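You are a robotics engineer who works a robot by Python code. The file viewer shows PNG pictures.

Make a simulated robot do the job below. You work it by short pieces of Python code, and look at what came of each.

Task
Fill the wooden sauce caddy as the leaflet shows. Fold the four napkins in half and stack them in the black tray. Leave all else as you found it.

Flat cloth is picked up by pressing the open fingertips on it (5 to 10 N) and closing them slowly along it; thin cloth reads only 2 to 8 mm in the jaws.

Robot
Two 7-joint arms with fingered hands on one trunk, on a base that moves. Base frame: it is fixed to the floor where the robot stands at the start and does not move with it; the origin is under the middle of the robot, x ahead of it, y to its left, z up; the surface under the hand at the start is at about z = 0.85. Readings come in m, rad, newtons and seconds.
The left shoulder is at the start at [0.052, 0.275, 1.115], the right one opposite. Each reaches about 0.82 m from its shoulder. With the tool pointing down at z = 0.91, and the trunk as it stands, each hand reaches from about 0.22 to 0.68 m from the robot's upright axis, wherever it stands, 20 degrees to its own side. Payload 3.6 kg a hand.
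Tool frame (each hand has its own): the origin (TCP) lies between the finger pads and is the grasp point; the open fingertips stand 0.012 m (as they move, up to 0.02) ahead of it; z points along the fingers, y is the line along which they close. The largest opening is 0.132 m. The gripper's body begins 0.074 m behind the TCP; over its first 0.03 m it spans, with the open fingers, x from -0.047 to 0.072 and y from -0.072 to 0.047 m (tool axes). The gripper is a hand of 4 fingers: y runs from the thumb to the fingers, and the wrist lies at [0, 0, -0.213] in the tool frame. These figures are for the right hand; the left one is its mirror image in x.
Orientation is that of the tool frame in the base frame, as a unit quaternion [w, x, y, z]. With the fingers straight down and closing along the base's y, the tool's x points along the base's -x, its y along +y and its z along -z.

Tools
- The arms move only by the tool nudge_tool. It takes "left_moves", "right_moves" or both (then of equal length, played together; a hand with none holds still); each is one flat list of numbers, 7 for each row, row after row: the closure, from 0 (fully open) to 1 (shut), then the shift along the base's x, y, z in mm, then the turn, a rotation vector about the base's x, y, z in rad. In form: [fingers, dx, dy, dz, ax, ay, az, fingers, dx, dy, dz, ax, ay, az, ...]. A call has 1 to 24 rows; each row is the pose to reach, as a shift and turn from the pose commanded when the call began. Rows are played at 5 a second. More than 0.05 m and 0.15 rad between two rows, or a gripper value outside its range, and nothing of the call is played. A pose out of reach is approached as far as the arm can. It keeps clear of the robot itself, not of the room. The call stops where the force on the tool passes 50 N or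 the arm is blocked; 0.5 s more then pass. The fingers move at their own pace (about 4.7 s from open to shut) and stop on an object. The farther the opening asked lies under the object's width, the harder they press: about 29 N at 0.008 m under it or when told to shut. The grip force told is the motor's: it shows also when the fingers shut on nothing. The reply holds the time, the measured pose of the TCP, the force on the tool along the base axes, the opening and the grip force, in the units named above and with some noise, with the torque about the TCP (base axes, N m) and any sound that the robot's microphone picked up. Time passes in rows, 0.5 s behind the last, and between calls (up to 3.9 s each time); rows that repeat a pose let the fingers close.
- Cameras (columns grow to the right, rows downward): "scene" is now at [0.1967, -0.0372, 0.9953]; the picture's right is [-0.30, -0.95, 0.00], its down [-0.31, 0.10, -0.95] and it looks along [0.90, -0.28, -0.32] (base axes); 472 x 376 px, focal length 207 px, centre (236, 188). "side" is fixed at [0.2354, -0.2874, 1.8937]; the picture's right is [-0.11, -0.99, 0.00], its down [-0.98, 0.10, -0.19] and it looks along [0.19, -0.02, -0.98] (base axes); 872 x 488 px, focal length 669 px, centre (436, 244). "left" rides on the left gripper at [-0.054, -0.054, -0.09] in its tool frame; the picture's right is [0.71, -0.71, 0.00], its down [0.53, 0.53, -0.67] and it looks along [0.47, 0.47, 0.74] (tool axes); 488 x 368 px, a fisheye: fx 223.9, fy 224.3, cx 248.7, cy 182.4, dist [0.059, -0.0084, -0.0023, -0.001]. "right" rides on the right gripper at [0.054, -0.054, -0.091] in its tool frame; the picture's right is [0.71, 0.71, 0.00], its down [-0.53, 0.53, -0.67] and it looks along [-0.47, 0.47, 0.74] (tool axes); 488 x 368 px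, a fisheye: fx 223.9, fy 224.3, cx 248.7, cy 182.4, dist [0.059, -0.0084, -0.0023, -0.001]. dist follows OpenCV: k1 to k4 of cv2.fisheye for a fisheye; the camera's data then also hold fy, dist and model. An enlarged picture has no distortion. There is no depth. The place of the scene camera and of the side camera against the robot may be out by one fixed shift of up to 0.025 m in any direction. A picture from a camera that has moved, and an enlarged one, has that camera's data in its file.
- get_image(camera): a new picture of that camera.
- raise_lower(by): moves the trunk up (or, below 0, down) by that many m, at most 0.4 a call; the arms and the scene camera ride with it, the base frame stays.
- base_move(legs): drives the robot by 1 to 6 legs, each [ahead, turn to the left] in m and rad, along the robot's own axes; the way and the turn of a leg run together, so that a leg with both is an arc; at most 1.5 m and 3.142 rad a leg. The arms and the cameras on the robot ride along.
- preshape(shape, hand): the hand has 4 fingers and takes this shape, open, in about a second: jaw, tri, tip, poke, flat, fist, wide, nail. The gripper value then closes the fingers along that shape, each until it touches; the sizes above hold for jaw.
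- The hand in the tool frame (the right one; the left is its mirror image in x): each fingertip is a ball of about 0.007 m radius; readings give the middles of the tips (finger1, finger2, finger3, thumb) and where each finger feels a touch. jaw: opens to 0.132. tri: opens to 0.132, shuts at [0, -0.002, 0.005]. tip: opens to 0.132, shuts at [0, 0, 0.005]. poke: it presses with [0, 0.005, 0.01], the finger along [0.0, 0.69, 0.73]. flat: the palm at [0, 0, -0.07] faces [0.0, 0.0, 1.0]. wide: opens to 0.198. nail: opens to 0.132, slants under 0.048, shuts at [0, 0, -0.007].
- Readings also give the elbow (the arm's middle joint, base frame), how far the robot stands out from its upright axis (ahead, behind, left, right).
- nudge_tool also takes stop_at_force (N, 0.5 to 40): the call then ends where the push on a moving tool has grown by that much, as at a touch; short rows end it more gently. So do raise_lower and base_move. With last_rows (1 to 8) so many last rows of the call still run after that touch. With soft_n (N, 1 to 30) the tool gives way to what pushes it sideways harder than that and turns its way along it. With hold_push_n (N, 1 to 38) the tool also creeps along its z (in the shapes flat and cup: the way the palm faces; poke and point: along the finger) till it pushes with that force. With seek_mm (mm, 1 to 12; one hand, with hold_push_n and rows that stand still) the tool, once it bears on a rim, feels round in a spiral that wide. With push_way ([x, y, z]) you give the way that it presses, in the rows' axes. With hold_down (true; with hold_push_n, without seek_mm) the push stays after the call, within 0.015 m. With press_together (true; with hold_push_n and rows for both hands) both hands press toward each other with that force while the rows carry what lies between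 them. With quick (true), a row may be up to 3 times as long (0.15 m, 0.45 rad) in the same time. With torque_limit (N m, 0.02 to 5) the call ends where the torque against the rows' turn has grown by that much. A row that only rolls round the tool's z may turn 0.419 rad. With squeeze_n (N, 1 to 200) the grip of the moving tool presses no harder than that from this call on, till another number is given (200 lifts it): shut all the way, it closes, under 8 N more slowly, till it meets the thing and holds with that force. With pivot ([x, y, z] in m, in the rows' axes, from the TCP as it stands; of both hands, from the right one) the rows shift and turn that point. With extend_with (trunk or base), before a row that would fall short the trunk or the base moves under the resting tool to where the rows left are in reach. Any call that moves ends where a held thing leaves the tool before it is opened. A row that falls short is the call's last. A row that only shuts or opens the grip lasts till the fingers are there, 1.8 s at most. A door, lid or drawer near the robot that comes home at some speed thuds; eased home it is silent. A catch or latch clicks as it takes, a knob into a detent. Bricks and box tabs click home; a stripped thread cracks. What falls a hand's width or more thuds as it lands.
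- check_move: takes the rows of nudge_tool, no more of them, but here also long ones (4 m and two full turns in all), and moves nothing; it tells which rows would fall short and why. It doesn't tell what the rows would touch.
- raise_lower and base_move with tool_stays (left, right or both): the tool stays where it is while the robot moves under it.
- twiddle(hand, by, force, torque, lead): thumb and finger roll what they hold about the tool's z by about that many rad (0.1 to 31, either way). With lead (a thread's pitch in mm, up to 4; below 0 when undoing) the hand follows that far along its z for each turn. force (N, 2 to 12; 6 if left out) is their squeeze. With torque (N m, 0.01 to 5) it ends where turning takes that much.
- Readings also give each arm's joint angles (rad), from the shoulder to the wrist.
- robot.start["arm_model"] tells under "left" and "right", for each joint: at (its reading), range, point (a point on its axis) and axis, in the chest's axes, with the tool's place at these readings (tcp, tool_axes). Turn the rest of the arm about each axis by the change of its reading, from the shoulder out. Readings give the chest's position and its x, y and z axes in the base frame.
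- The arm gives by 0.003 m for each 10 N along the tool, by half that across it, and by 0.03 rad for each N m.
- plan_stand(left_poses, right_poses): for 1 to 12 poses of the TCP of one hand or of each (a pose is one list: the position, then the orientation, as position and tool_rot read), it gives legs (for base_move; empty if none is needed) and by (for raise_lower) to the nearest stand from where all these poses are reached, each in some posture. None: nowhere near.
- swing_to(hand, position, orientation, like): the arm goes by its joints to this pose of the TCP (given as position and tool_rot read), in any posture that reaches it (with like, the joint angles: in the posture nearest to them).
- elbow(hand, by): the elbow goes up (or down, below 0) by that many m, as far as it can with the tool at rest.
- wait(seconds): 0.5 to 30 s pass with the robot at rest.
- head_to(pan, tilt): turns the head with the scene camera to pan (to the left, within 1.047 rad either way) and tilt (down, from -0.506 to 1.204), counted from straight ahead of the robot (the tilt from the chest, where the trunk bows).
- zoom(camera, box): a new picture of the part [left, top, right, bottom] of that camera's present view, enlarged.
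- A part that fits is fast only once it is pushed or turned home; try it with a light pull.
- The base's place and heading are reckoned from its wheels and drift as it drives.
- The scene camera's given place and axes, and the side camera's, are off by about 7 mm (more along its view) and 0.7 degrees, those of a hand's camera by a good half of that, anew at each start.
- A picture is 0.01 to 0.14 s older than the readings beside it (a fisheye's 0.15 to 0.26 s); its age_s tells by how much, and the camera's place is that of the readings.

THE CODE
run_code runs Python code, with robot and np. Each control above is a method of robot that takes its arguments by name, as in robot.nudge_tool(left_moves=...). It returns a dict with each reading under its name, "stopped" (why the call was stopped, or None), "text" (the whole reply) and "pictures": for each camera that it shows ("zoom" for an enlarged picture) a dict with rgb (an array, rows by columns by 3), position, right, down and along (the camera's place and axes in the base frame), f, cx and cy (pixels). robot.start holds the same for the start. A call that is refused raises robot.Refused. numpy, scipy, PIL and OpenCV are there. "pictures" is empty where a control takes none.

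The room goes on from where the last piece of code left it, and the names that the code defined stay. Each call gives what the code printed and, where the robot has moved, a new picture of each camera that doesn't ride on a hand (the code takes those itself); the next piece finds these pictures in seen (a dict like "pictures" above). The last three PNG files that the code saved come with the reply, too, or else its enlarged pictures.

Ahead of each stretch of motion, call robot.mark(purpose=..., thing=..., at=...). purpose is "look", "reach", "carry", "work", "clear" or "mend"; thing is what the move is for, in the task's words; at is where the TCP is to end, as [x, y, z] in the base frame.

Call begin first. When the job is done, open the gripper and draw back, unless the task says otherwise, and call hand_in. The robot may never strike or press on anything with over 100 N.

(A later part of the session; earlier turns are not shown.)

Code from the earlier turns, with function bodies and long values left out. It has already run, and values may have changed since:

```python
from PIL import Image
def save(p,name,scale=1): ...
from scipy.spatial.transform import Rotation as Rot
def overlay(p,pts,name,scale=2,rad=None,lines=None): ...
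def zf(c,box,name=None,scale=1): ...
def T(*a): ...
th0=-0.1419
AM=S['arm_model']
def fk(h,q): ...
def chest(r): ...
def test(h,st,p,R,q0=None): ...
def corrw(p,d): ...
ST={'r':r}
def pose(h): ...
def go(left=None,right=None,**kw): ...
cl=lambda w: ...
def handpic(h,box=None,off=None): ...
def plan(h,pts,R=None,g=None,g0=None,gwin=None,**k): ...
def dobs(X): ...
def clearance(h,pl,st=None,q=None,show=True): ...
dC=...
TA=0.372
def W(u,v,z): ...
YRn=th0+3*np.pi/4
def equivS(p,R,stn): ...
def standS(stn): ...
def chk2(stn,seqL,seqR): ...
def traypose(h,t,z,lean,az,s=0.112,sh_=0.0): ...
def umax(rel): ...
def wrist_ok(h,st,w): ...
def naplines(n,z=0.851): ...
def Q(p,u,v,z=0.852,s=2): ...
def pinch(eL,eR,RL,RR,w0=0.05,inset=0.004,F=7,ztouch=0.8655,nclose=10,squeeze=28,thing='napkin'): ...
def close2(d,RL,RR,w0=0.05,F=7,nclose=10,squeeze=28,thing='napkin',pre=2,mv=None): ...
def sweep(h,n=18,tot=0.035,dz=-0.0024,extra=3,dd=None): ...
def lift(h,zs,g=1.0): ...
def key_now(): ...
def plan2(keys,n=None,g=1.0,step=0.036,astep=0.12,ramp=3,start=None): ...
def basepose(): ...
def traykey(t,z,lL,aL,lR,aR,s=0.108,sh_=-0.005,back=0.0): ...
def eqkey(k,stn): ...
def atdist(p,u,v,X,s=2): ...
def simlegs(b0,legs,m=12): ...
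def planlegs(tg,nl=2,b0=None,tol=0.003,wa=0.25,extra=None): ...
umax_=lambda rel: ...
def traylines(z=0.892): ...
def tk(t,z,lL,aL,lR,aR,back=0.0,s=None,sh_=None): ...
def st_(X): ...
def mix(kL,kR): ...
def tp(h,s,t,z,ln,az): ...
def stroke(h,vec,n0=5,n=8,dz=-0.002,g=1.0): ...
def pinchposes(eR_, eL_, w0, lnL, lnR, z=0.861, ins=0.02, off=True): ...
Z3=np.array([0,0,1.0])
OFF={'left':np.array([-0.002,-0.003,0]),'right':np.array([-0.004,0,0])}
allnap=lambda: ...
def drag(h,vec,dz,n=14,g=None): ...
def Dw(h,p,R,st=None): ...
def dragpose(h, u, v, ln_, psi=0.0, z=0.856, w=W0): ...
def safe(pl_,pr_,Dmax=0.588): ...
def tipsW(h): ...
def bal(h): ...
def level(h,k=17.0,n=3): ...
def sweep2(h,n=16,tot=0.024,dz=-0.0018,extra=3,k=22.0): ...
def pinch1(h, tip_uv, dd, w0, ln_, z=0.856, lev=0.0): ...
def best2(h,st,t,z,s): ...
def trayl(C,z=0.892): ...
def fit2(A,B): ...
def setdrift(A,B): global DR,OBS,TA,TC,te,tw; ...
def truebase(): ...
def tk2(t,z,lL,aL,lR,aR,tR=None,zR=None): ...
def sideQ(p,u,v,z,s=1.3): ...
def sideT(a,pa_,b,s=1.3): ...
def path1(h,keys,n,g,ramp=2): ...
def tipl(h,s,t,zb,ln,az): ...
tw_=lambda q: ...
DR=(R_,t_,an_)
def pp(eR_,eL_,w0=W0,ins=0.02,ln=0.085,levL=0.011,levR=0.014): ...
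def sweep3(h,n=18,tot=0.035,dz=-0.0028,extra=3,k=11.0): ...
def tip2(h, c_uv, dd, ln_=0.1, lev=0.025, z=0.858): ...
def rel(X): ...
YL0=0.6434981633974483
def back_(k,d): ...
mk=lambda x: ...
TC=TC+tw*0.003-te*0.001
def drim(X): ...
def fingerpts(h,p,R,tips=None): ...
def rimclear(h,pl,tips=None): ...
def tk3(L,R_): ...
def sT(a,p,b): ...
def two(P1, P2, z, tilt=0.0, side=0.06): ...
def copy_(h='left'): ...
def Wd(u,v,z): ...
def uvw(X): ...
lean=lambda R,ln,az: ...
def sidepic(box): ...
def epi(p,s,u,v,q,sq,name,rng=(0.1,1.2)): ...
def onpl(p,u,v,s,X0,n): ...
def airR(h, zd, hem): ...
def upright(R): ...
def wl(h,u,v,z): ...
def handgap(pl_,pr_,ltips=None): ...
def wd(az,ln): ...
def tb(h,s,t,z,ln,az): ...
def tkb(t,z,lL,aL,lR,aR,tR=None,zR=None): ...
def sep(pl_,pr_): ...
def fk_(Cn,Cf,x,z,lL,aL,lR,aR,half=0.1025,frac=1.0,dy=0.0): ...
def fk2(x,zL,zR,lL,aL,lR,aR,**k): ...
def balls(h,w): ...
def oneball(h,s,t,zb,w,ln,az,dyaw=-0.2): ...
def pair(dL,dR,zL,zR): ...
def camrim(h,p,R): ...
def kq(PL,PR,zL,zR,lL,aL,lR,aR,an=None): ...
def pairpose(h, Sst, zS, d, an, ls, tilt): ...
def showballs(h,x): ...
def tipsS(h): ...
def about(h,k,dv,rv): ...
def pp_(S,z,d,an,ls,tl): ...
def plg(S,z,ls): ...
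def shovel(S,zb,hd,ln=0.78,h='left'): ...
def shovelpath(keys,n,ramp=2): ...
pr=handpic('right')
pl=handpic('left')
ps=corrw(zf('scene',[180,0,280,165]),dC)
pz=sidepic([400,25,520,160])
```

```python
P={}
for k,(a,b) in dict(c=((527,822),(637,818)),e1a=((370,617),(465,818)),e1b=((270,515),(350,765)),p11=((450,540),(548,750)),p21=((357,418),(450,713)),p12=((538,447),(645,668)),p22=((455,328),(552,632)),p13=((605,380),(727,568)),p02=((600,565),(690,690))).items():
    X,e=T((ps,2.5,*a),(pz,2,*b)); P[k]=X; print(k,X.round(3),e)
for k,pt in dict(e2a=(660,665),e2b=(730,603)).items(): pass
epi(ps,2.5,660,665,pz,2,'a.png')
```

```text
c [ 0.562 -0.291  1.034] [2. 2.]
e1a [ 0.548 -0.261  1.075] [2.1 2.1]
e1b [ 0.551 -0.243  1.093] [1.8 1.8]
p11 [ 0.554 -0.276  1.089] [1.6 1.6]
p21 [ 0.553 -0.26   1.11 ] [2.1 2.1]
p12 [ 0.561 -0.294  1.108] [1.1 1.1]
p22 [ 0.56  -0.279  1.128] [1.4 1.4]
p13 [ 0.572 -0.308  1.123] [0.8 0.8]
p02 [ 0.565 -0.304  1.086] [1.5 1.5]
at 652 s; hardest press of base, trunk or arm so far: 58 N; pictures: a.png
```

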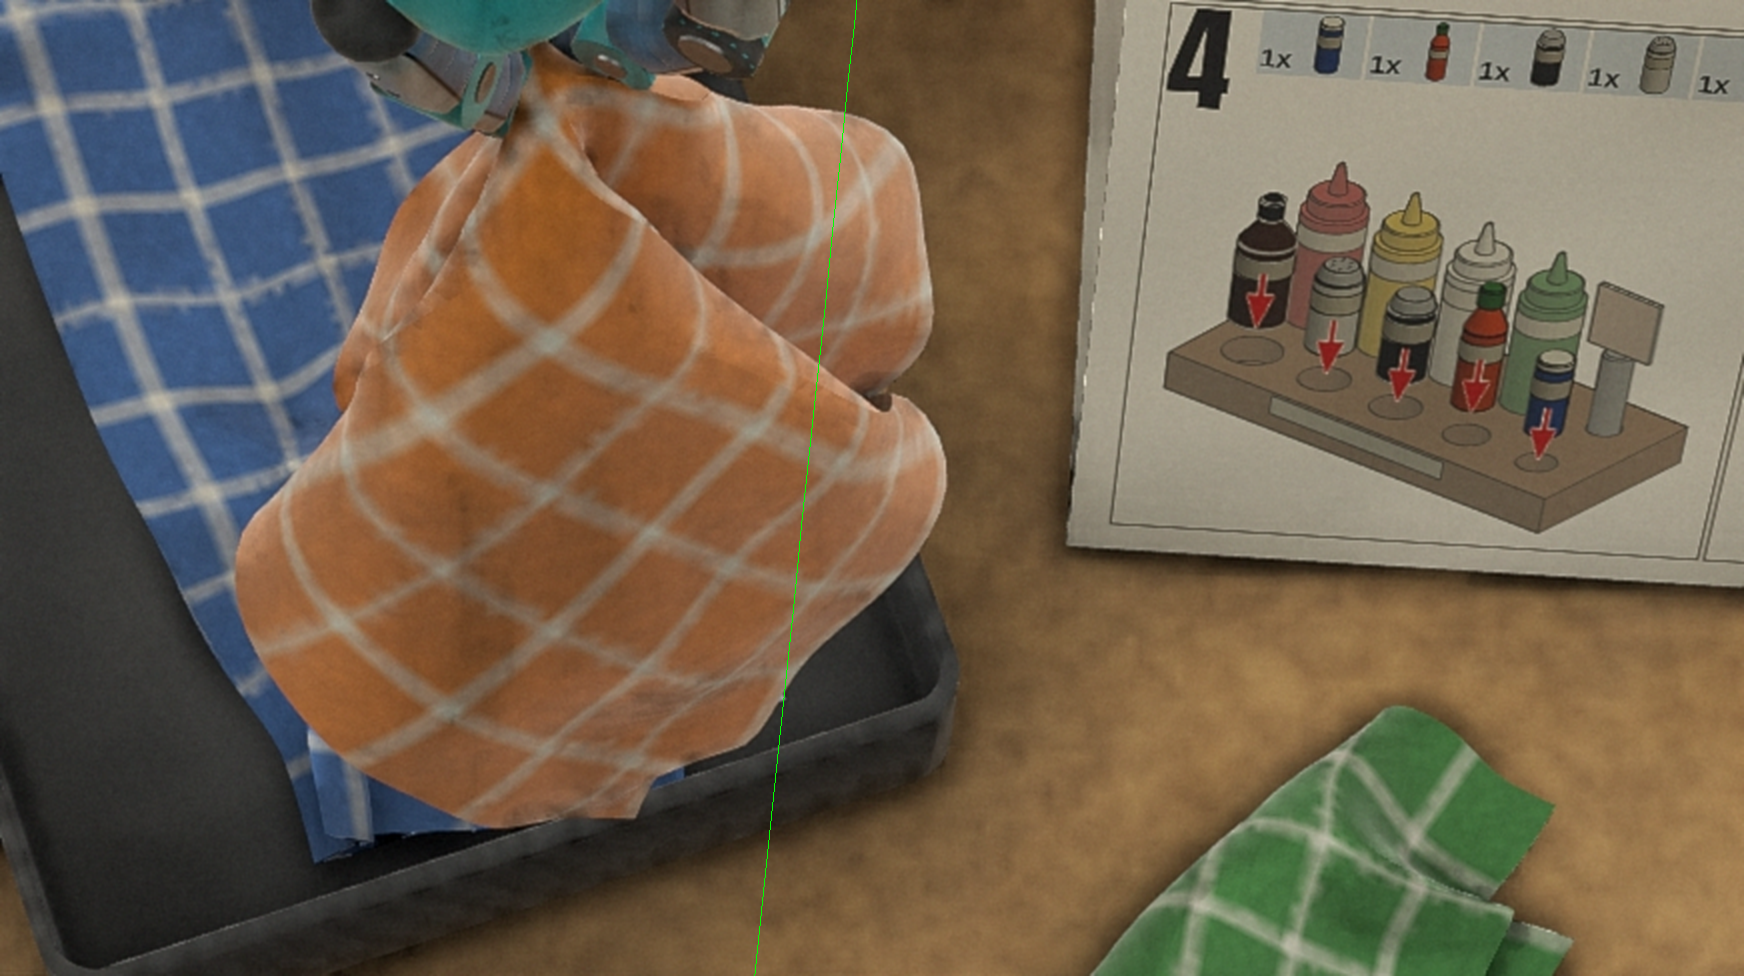

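```python
print('B',T((ps,2.5,585,860),(pz,2,783,695)))
pL,RL=pose('left'); A0=P['c']; e1=np.array([-.27,.57,.78]); e2=np.array([.26,-.67,.70])
st=chest(ST['r'])
def trial(pLn,dy,up,show=True):
    Rz=Rot.from_rotvec([0,0,dy]); A=pLn+Rz.apply(A0-pL); a=Rz.apply(e1); b=Rz.apply(e2)
    hdir=a-b; hdir[2]=0; hdir/=np.linalg.norm(hdir)
    z=hdir*np.cos(up)+Z3*np.sin(up); R=airR('right',z,b)
    pg=A+0.019*a+0.019*b-OFF['right']-R.apply([0,0,.005]); pre=pg-z*0.07
    pr_=plan('right',[pre],R,cl(0.045)); pr_+=plan('right',[pg],R,cl(0.045),start=(pre,R))
    q=np.array(ST['r']['right_joint angles']); em=0
    for _,p,R_ in pr_:
        q,e,er=test('right',st,p,R_,q); em=max(em,e)
    el=(st[1].apply(fk('right',q)[2])+st[0])[3]
    print(dy,up,'A',A.round(3),'q',q.round(2),'e',round(em,4),'Dw',round(Dw('right',pg,R),3),round(Dw('left',pLn,Rz*RL),3),'wrist',(pre-z*.213).round(2),'cam',(pg+R.apply([.06,-.06,-.1])).round(2),'elb',el.round(2),len(pr_),clearance('right',pr_,show=False)[1].round(3))
    return pre,pg,R
for dy in(-0.4,-0.8,-1.1):
    for up in(0.5,0.8): trial(np.array([0.58,-0.26,1.36]),dy,up)
```

```text
B (array([ 0.5903, -0.3124,  1.0216]), array([8.5, 8.5]))
-0.4 0.5 A [ 0.519 -0.248  1.179] q [ 1.61  0.66 -1.7   1.68 -1.99 -1.03  1.29] e 0.0002 Dw 0.446 0.582 wrist [ 0.52 -0.5   1.07] cam [ 0.61 -0.34  1.16] elb [ 0.37 -0.66  1.22] 17 [0.119 0.113 0.19  0.147]
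-0.4 0.8 A [ 0.519 -0.248  1.179] q [ 1.07  0.42 -1.09  1.56 -2.53 -0.88  1.51] e 0.0002 Dw 0.467 0.582 wrist [ 0.52 -0.45  1.  ] cam [ 0.61 -0.32  1.13] elb [ 0.35 -0.63  1.04] 19 [0.084 0.08  0.164 0.096]
-0.8 0.5 A [ 0.529 -0.225  1.179] q [ 0.87  0.38 -0.82  1.91 -2.81 -0.08  1.46] e 0.0002 Dw 0.392 0.585 wrist [ 0.43 -0.46  1.07] cam [ 0.57 -0.34  1.16] elb [ 0.32 -0.63  1.  ] 16 [0.093 0.092 0.166 0.104]
-0.8 0.8 A [ 0.529 -0.225  1.179] q [ 0.76  0.19 -0.8   1.73 -2.79 -0.42  1.27] e 0.0077 Dw 0.432 0.585 wrist [ 0.45 -0.41  1.  ] cam [ 0.58 -0.33  1.13] elb [ 0.3  -0.58  0.95] 18 [0.045 0.055 0.134 0.05 ]
-1.1 0.5 A [ 0.542 -0.212  1.179] q [ 0.63  0.03 -0.66  1.97 -2.81  0.25  0.96] e 0.0349 Dw 0.375 0.59 wrist [ 0.38 -0.41  1.07] cam [ 0.55 -0.34  1.16] elb [ 0.27 -0.53  0.92] 15 [0.07  0.081 0.141 0.075]
-1.1 0.8 A [ 0.542 -0.212  1.179] q [ 0.6  -0.03 -0.71  1.76 -2.8  -0.24  0.87] e 0.039 Dw 0.425 0.59 wrist [ 0.42 -0.37  1.  ] cam [ 0.56 -0.32  1.13] elb [ 0.27 -0.51  0.92] 18 [0.011 0.051 0.108 0.016]
at 652 s; hardest press of base, trunk or arm so far: 58 N; pictures: none, as the robot has not moved
```

```python
pLn=np.array([0.58,-0.26,1.36]); dy=-0.38
pre,pg,R=trial(pLn,dy,0.78); zt=R.apply([0,0,1]); pre=pg-zt*0.095
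Rl=Rot.from_rotvec([0,0,dy])*RL
pr_=plan('right',[pre],R,cl(0.045)); n=len(pr_)
pl_=plan('left',[pLn],Rl,1.0,n=n-4); pl_+=[pl_[-1]]*4
print(n,handgap(pl_,pr_).min())
if safe(pl_,pr_):
    robot.mark(purpose='reach',thing='corner of the orange napkin',at=list(pg))
    go(pl_,pr_)
    pr=handpic('right'); save(pr,'a.png',2)
    ps=corrw(zf('scene',[136,0,372,188]),dC); save(ps,'b.png',2)
    pz=sidepic([340,20,600,240]); save(pz,'c.png',1.3)
```

```text
-0.38 0.78 A [ 0.519 -0.249  1.179] q [ 1.15  0.47 -1.2   1.56 -2.41 -0.94  1.46] e 0.0001 Dw 0.468 0.581 wrist [ 0.53 -0.46  1.  ] cam [ 0.61 -0.32  1.13] elb [ 0.36 -0.64  1.07] 19 [0.088 0.085 0.167 0.102]
17 0.187
left Dmax 0.581 q2min 0.57 clear [0.268 0.227 0.339 0.261] g 1.0 1.0
right Dmax 0.483 q2min 0.59 clear [0.093 0.081 0.175 0.161] g 0.66 0.66
every row is in reach
left t 655.8 pos [0.5803, -0.2605, 1.3599] zdir [ 0.047 -0.088 -0.995] yaw -0.884 F [-0.8, 0.3, 0.3] w 0.0 grip 25.1 q [2.325, 0.564, -1.431, 0.754, -0.972, 1.986, -1.401]
right t 655.8 pos [0.5238, -0.3213, 1.1363] zdir [-0.016  0.71   0.704] yaw 0.962 F [-0.7, 0.9, -0.8] w 0.0451 grip 0.1 q [1.063, 0.581, -1.286, 1.503, -2.47, -1.161, 1.511]
left joints allow a turn about the tool's z of: [1.571, -4.712]
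right joints allow a turn about the tool's z of: [1.745, -4.712]
hardest press of base, trunk or arm so far: 58 N
stops so far: 2
at 656 s; hardest press of base, trunk or arm so far: 58 N; pictures: scene, side, a.png, b.png, c.png
```

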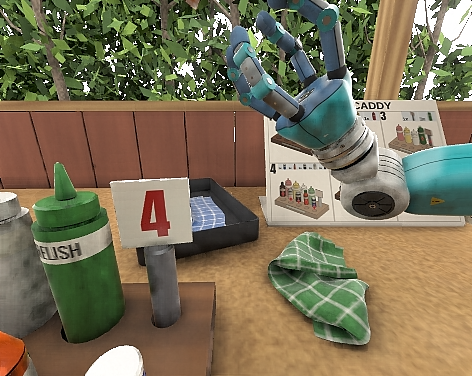

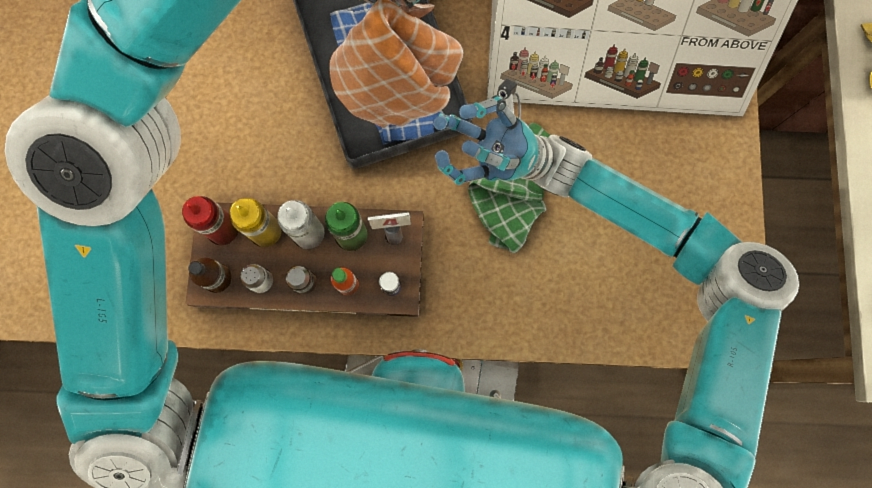

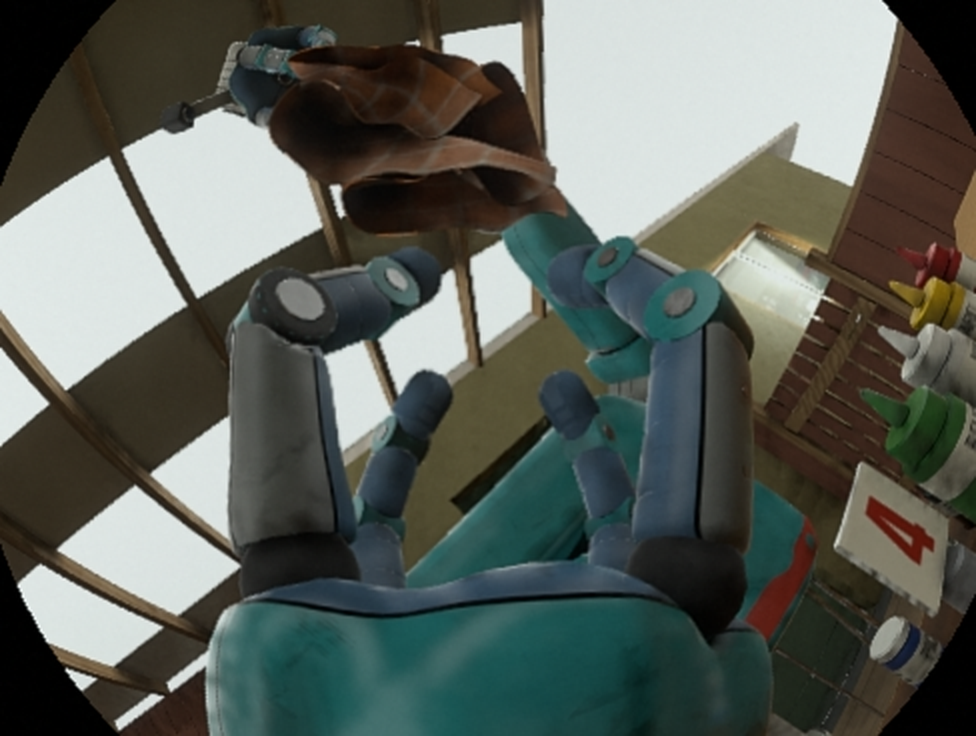

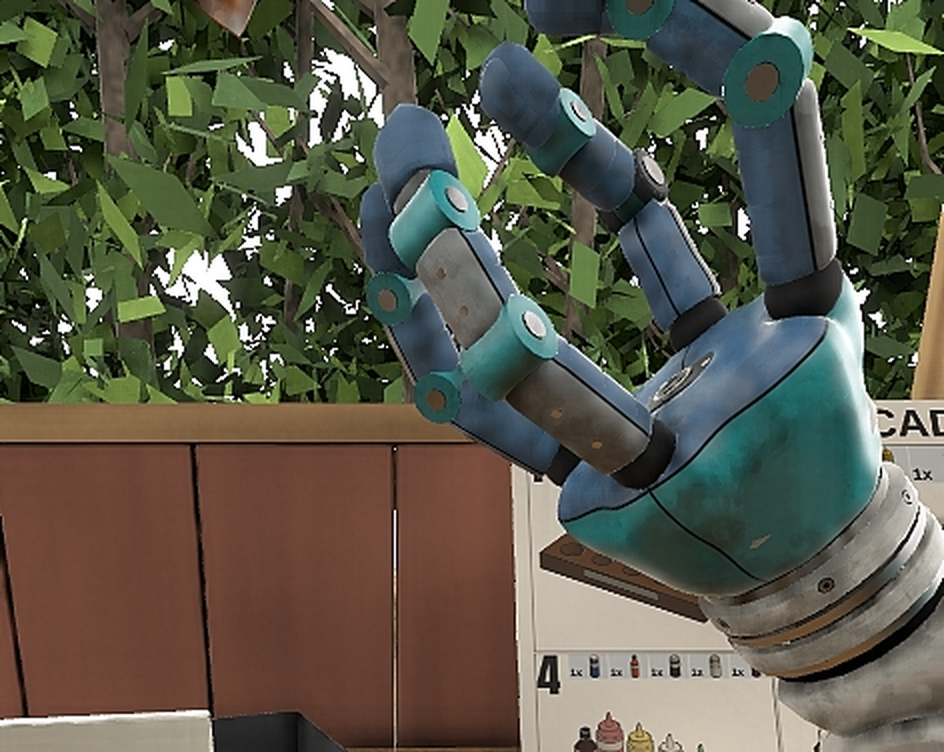

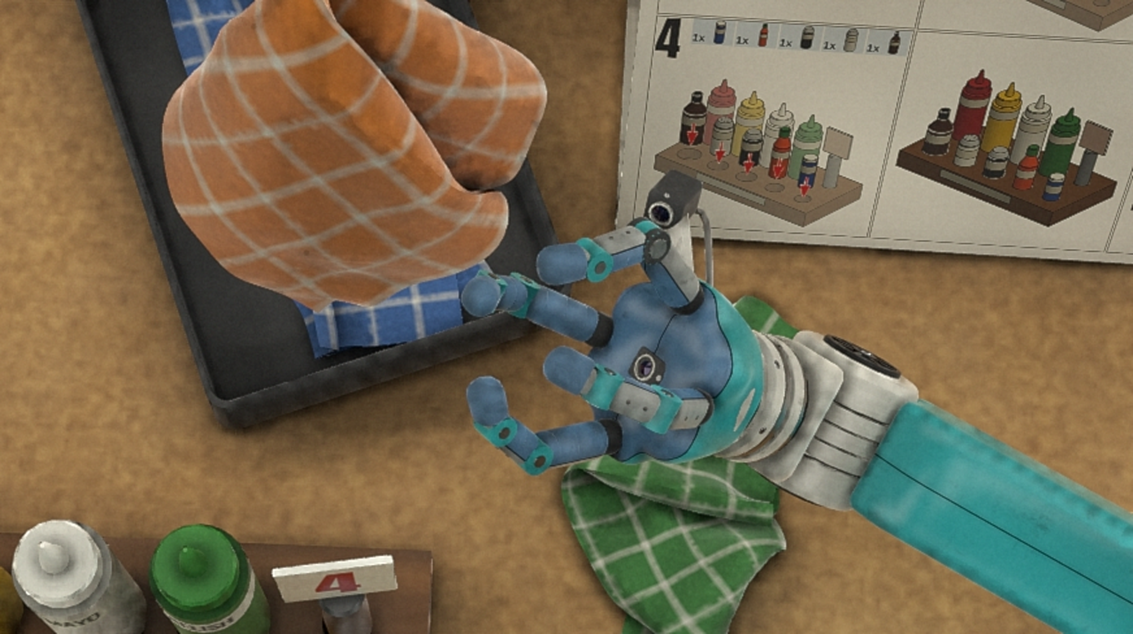

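```python
pr=handpic('right',[150,20,310,140]); save(pr,'a.png',2.2)
pz=sidepic([340,40,500,150]); 
Rz=Rot.from_rotvec([0,0,dy]); Ap=pose('left')[0]+Rz.apply(A0-pL)
overlay(pz,[Ap],'b.png',1.5); overlay(pr,[Ap],'a.png',2.2)
ps=corrw(zf('scene',[156,0,256,60]),dC); overlay(ps,[Ap],'c.png',1.5); print(Ap)
```

```text
[ 0.5194 -0.2494  1.1785]
at 656 s; hardest press of base, trunk or arm so far: 58 N; pictures: b.png, a.png, c.png
```

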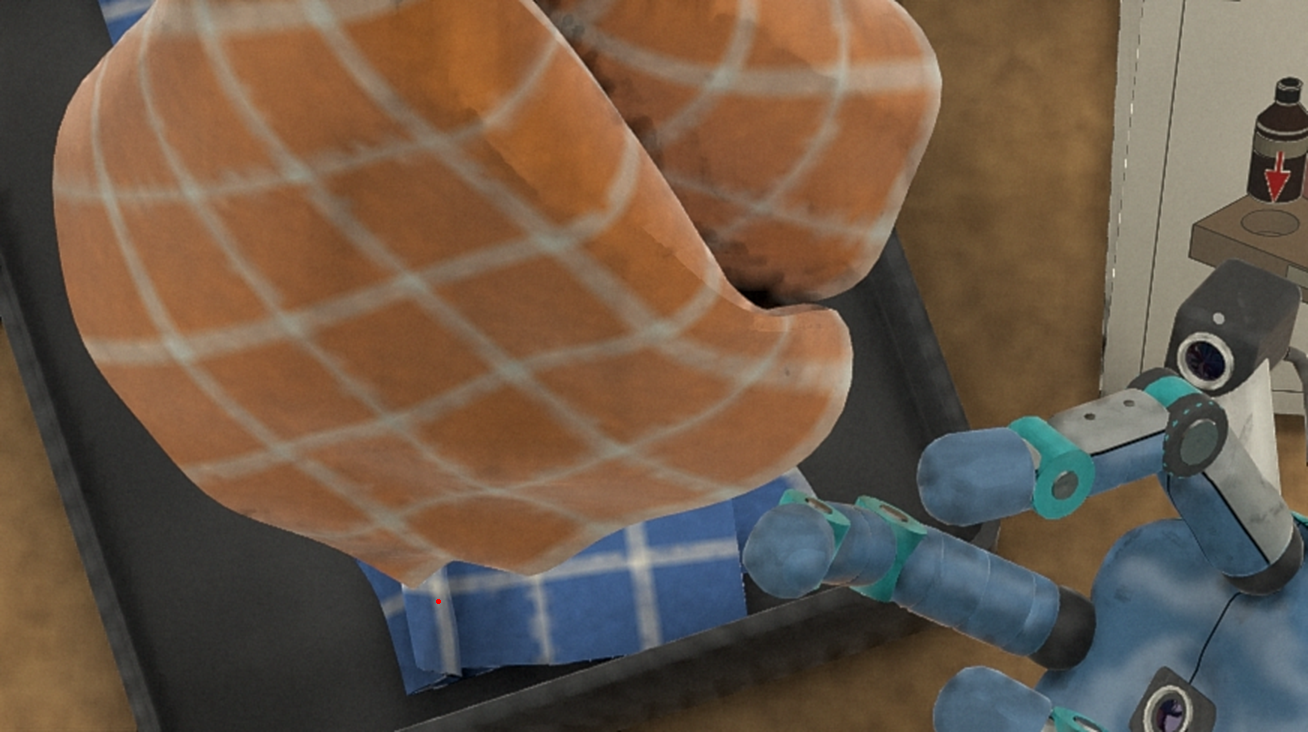

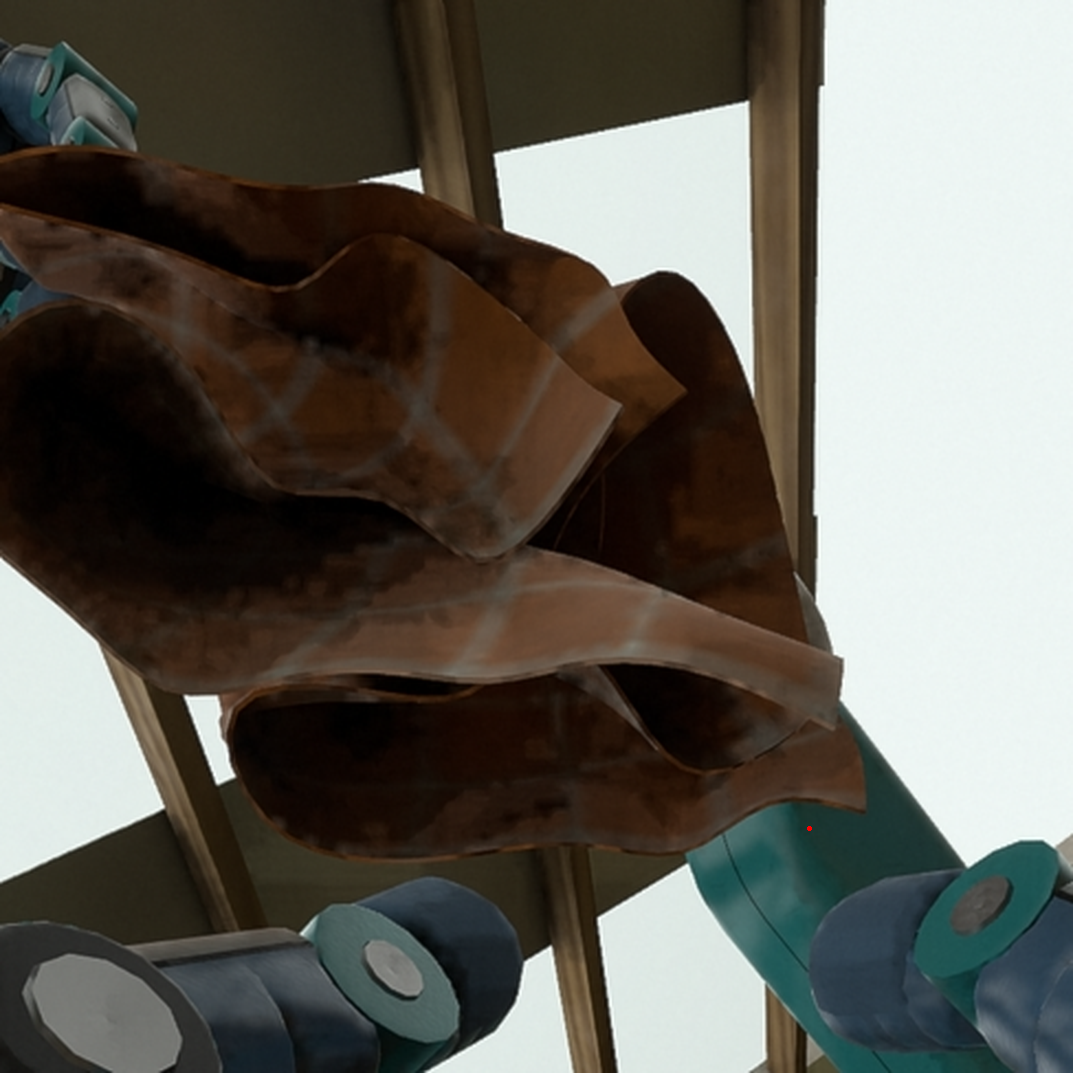

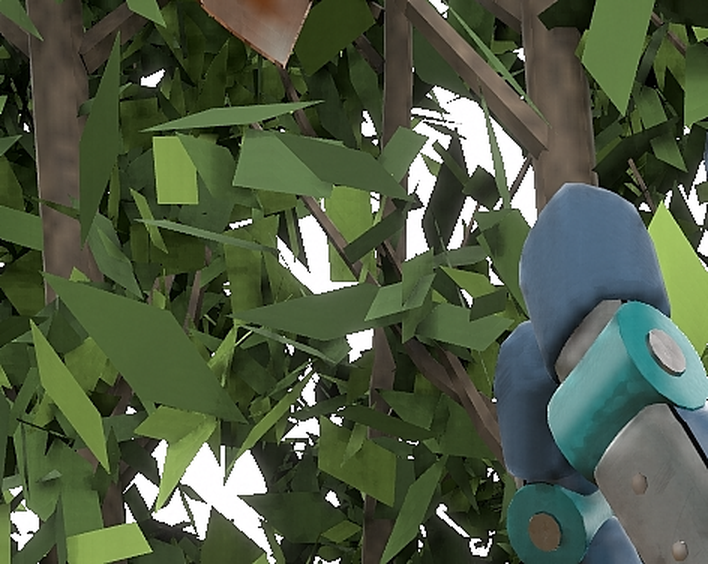

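```python
A1,e=T((pz,1.5,410,588),(pr,2.2,866,810)); print('A',A1.round(3),e)
for b in((835,728),(843,660)):
    B1,e=T((ps,1.5,285,68),(pr,2.2,*b)); print('B',B1.round(3),e)
Kk,e=T((pz,1.5,530,576),(pr,2.2,690,852)); print('kink',Kk.round(3),e)
pR,RR=pose('right')
for X in(A1,B1,Kk): print(RR.inv().apply(X-pR-OFF['right']).round(3))
pr2=handpic('right',[215,60,305,130]); im=np.asarray(pr2['rgb']).astype(float); im=255*(im/255)**0.5
Image.fromarray(im.astype('uint8')).resize((976,976),Image.LANCZOS).save('a.png'); print(im.shape)
```

```text
A [ 0.524 -0.245  1.172] [0.8 0.8]
B [ 0.544 -0.269  1.163] [1.6 1.6]
B [ 0.551 -0.268  1.165] [2.8 2.8]
kink [ 0.519 -0.265  1.188] [0.8 0.8]
[0.024 0.017 0.08 ]
[ 0.035 -0.01   0.058]
[0.002 0.002 0.076]
(488, 488, 3)
at 656 s; hardest press of base, trunk or arm so far: 58 N; pictures: a.png
```

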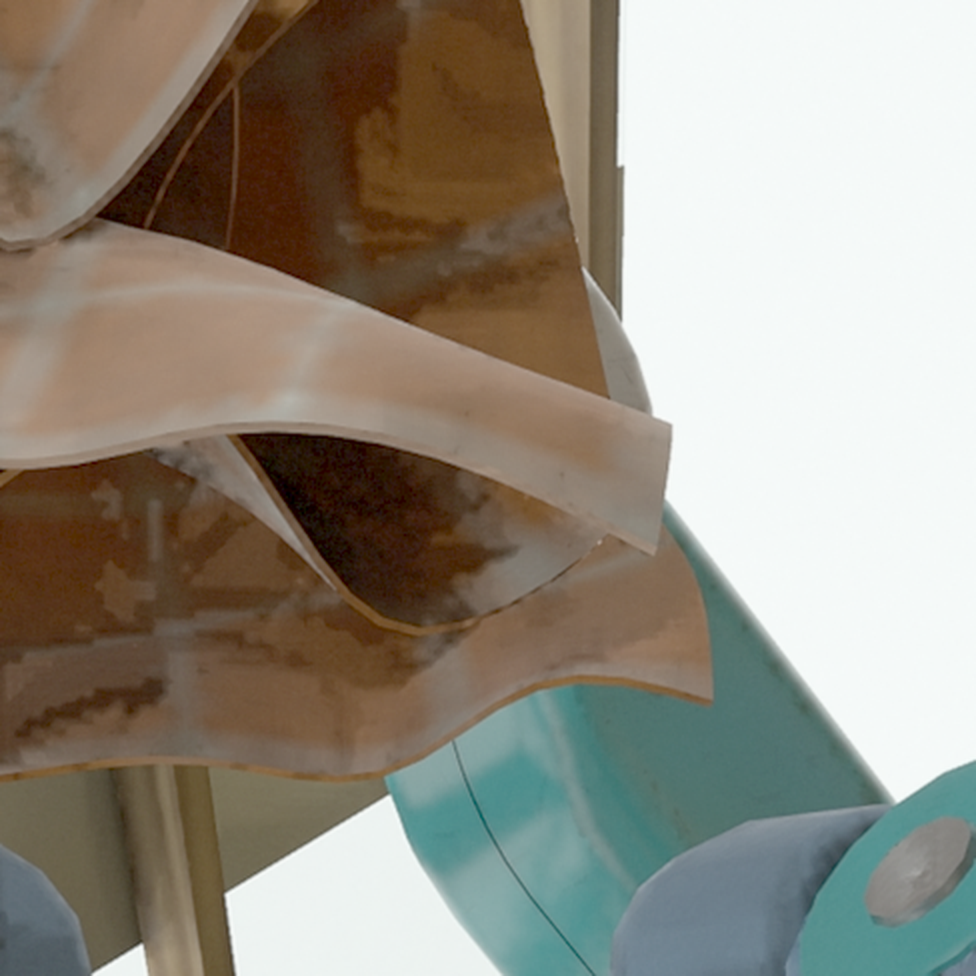

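```python
pr_old=pr2
nn_=np.array([1,-1,0])/2**.5; hh_=np.array([1,1,0])/2**.5
def toolc(h,X):
    p,R=pose(h); x=R.inv().apply(np.array(X)-p-OFF[h]); sx=1 if h=='right' else -1
    return np.round([(sx*x[0]-x[1])/2**.5,(sx*x[0]+x[1])/2**.5,x[2]],3)
def toolp(h,n,hh,z):
    p,R=pose(h); sx=1 if h=='right' else -1
    return p+R.apply([sx*(n+hh)/2**.5,(hh-n)/2**.5,z])
tgt=toolp('right',0.001,0.011,0.06)
pr_=plan('right',[tgt],None,cl(0.026),n=8)
if safe(None,pr_):
    go(None,pr_)
    pr=handpic('right',[190,70,320,200]); im=np.asarray(pr['rgb']).astype(float); im=255*(im/255)**0.6
    Image.fromarray(im.astype('uint8')).resize((976,976),Image.LANCZOS).save('a.png')
    pz=sidepic([340,40,500,150]); save(pz,'b.png',1.2)
```

```text
right Dmax 0.482 q2min 0.49 clear [0.078 0.079 0.16  0.113] g 0.8 0.8
every row is in reach
right t 658.4 pos [0.5245, -0.272, 1.1707] zdir [-0.014  0.71   0.704] yaw 0.962 F [-0.7, 0.9, -0.9] w 0.0267 grip 0.1 q [1.124, 0.496, -1.255, 1.531, -2.417, -1.03, 1.459]
right joints allow a turn about the tool's z of: [1.745, -4.712]
hardest press of base, trunk or arm so far: 58 N
stops so far: 2
at 658 s; hardest press of base, trunk or arm so far: 58 N; pictures: scene, side, a.png, b.png
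```

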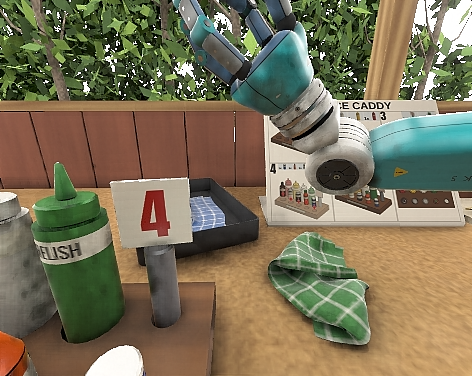

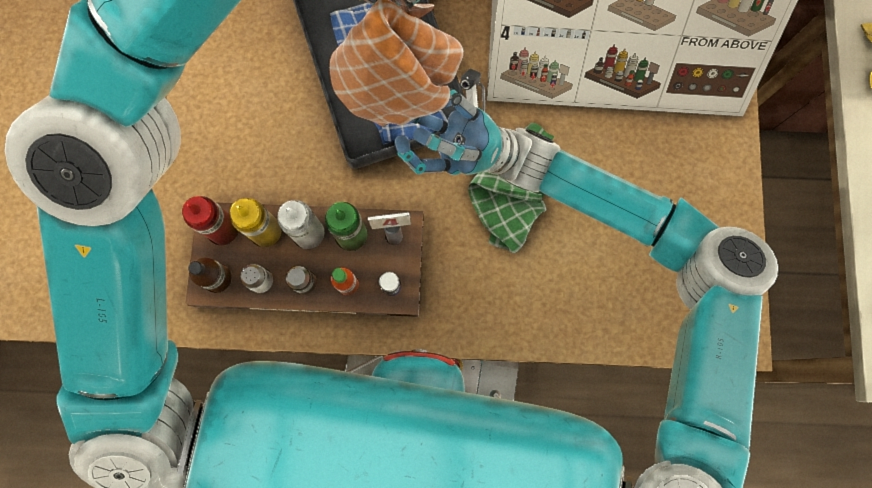

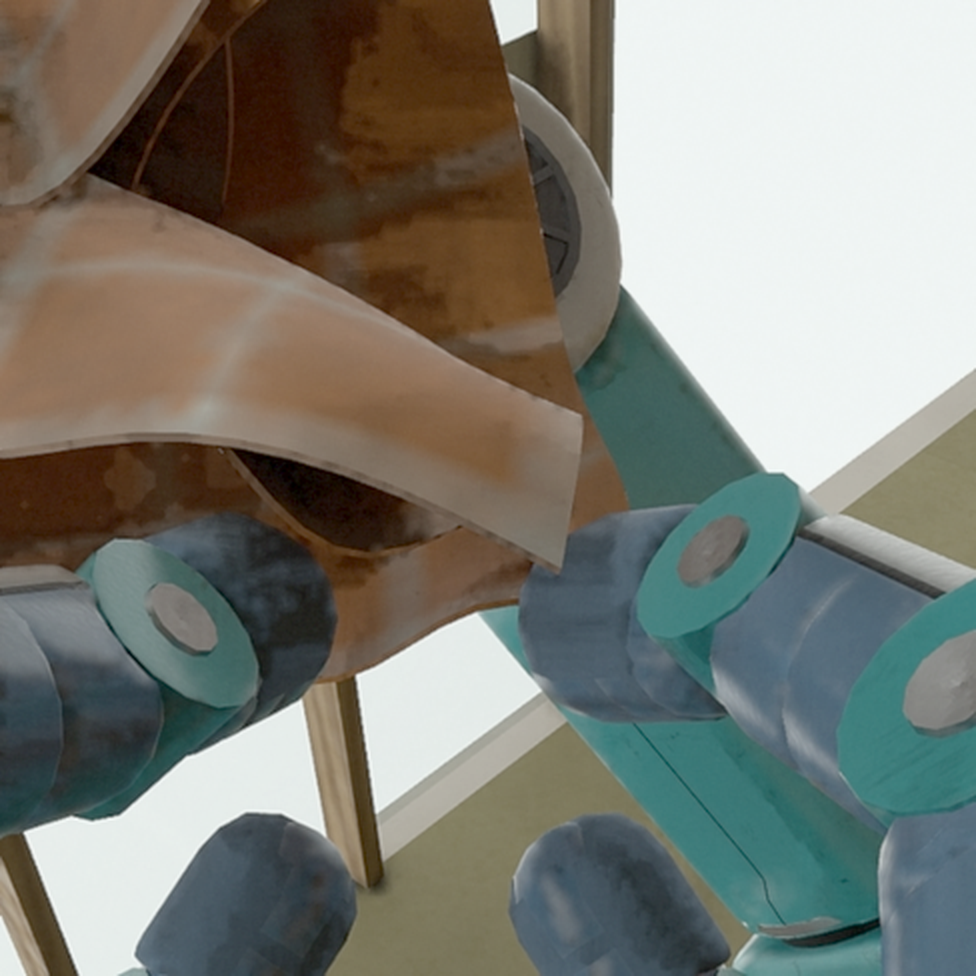

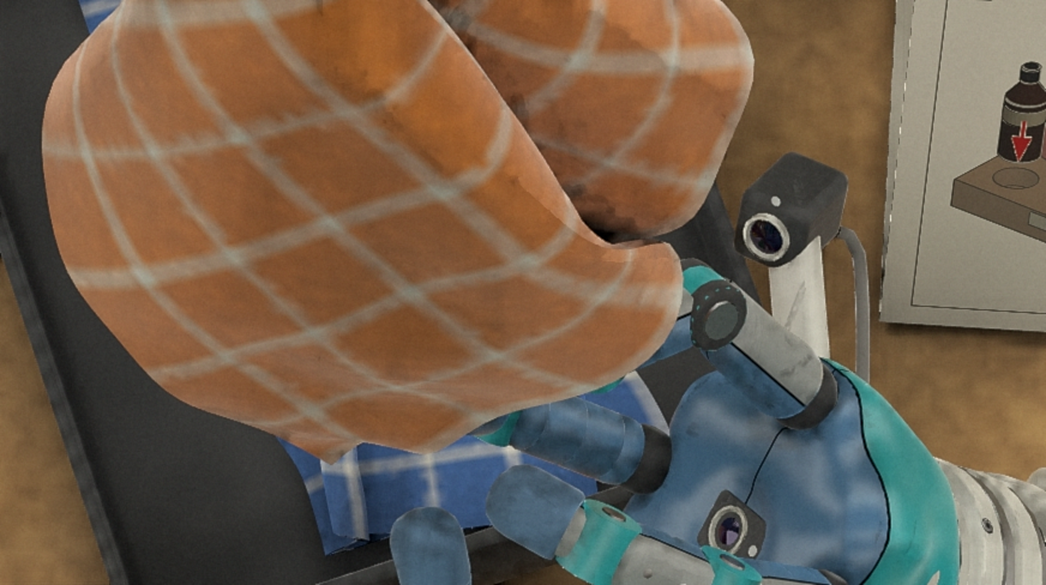

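```python
for nm,a,b in(('pleat',(410,632),(375,553)),('B',(655,555),(560,573)),('pl2',(230,437),(228,450))):
    X,e=T((pr_old,2,*a),(pr,2,*b)); print(nm,toolc('right',X),e)
print('A',toolc('right',A1),toolc('right',Kk))
```

```text
pleat [-0.004 -0.006  0.049] [0.2 0.2]
B [0.018 0.011 0.009] [0.6 0.6]
pl2 [ 0.019 -0.019  0.03 ] [1.8 1.8]
A [0.003 0.018 0.021] [-0.002 -0.007  0.017]
at 658 s; hardest press of base, trunk or arm so far: 58 N; pictures: none, as the robot has not moved
```

```python
pr_=plan('right',[toolp('right',-0.002,0.0,0.03)],None,cl(0.026),n=5)
go(None,pr_)
def bright(p,name,g=0.6,size=976):
    im=np.asarray(p['rgb']).astype(float); im=255*(im/255)**g
    Image.fromarray(im.astype('uint8')).resize((size,int(size*im.shape[0]/im.shape[1])),Image.LANCZOS).save(name)
pr=handpic('right',[180,80,320,220]); bright(pr,'a.png')
pz=sidepic([340,40,500,150]); save(pz,'b.png',1.2)
```

```text
right t 659.7 pos [0.5211, -0.25, 1.1921] zdir [-0.016  0.71   0.704] yaw 0.962 F [-0.8, 1.0, -1.0] w 0.0267 grip 0.0 q [1.145, 0.459, -1.213, 1.559, -2.403, -0.948, 1.445]
right joints allow a turn about the tool's z of: [1.745, -4.712]
hardest press of base, trunk or arm so far: 58 N
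stops so far: 2
at 660 s; hardest press of base, trunk or arm so far: 58 N; pictures: scene, side, a.png, b.png
```

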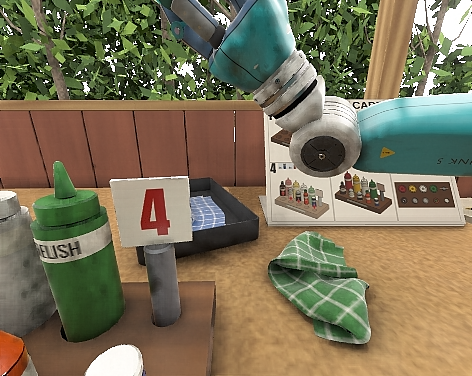

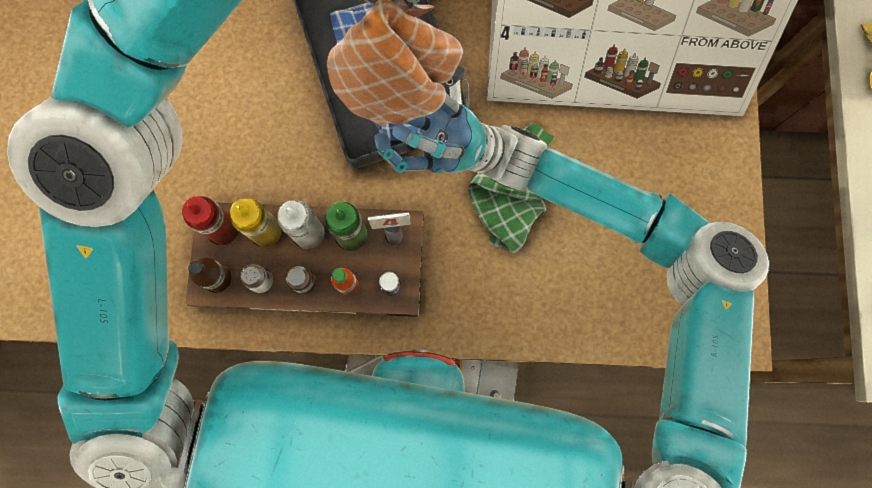

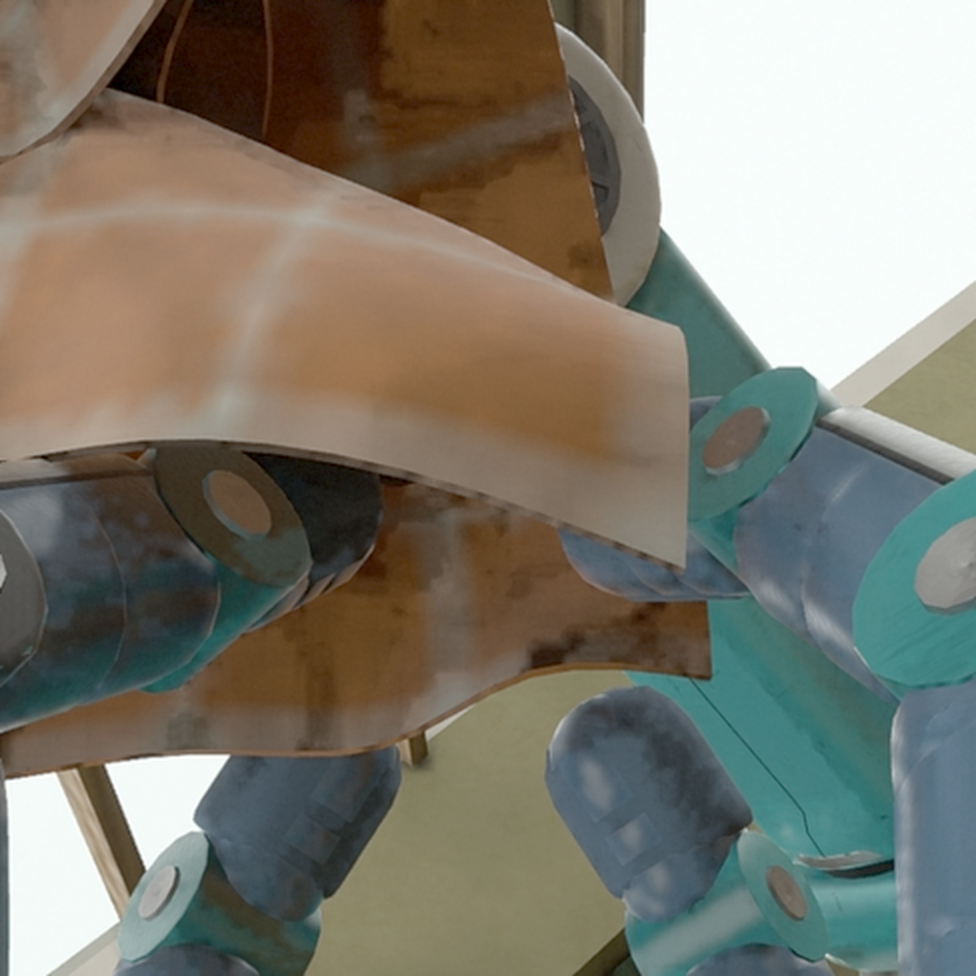

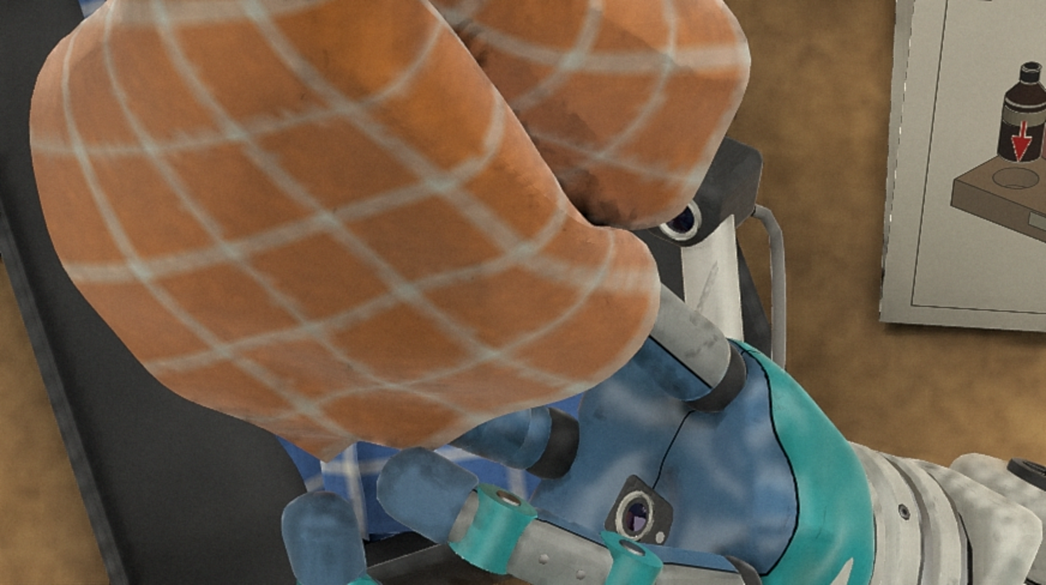

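```python
X,e=T((pr,2,710,678),(pz,1.2,327,461)); print(toolc('right',X),e)
X,e=T((pr,2,375,752),(pz,1.2,425,450)); print(toolc('right',X),e)
t_=toolp('right',0.0,-0.001,0.003); R_=pose('right')[1]
go(None,[(g,t_,R_) for g in(0.84,0.88,0.92,0.96,1,1,1)],squeeze_n=25)
pr=handpic('right',[180,80,320,220]); bright(pr,'a.png')
```

```text
[ 0.01   0.018 -0.009] [1. 1.]
[ 0.005 -0.008 -0.013] [1.3 1.3]
right t 662.5 pos [0.5217, -0.2487, 1.1943] zdir [-0.015  0.709  0.705] yaw 0.959 F [-0.8, 1.1, -0.9] w 0.0173 grip 24.3 q [1.15, 0.456, -1.211, 1.559, -2.4, -0.942, 1.443]
right joints allow a turn about the tool's z of: [1.745, -4.712]
hardest press of base, trunk or arm so far: 58 N
stops so far: 2
at 663 s; hardest press of base, trunk or arm so far: 58 N; pictures: scene, side, a.png
```

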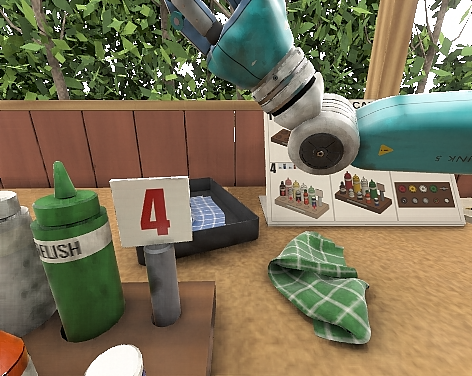

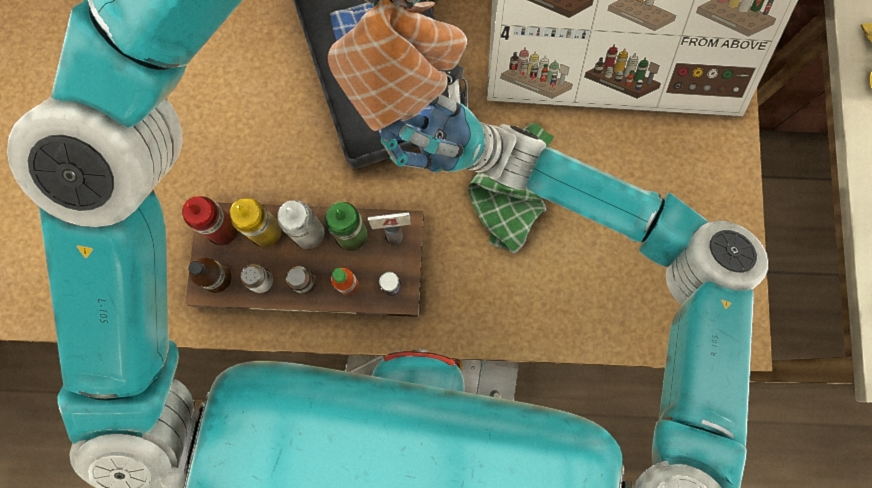

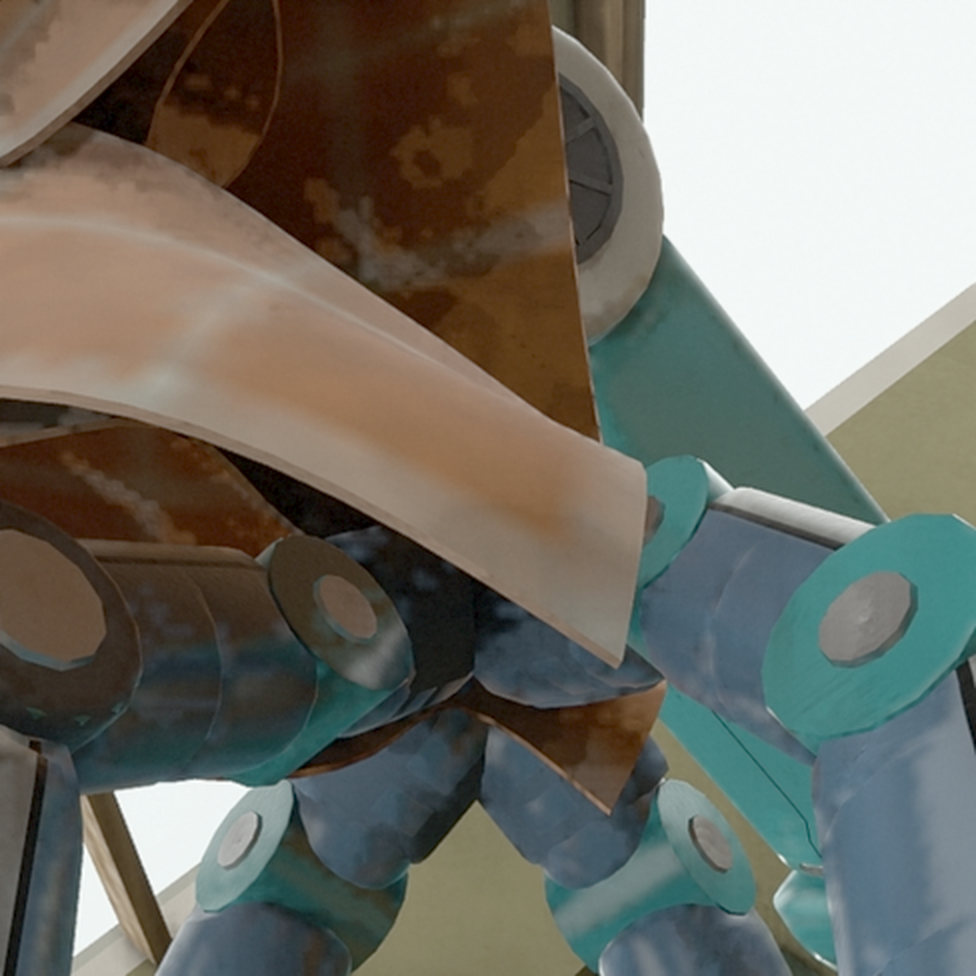

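```python
zR=wd(np.pi/2-0.15,0.8); Rr=airR('right',zR,wd(np.pi/2-0.15,0.8+np.pi/2)); prr=wl('right',0.575,-0.385,1.275)
hem=wd(np.pi/2-0.15,0.8+np.pi/2)
pL1,RL1=pose('left'); pll=prr+0.06*hem+0.14*zR+np.array([0.01,0,0])
Rl=lean(RL1,0.15,-1.0)
pl_,pr_=plan2([(pll,Rl,prr,Rr)],g=1.0)
print(len(pl_),np.round([np.linalg.norm(a[1]-b[1]) for a,b in zip(pl_,pr_)],3),handgap(pl_,pr_).min())
k=4
tail=[(cl(0.045),pll,Rl)]*k
pl_+=tail; pr_+=[pr_[-1]]*k
print(len(pl_)); ok=safe(pl_,pr_)
```

```text
16 [0.172 0.165 0.155 0.144 0.134 0.126 0.12  0.116 0.116 0.117 0.122 0.128 0.137 0.145 0.151 0.155] 0.047
20
left Dmax 0.582 q2min 0.56 clear [0.256 0.215 0.325 0.29 ] g 1.0 0.66
right Dmax 0.487 q2min 0.48 clear [0.085 0.1   0.166 0.102] g 1.0 1.0
every row is in reach
at 663 s; hardest press of base, trunk or arm so far: 58 N; pictures: scene, side
```

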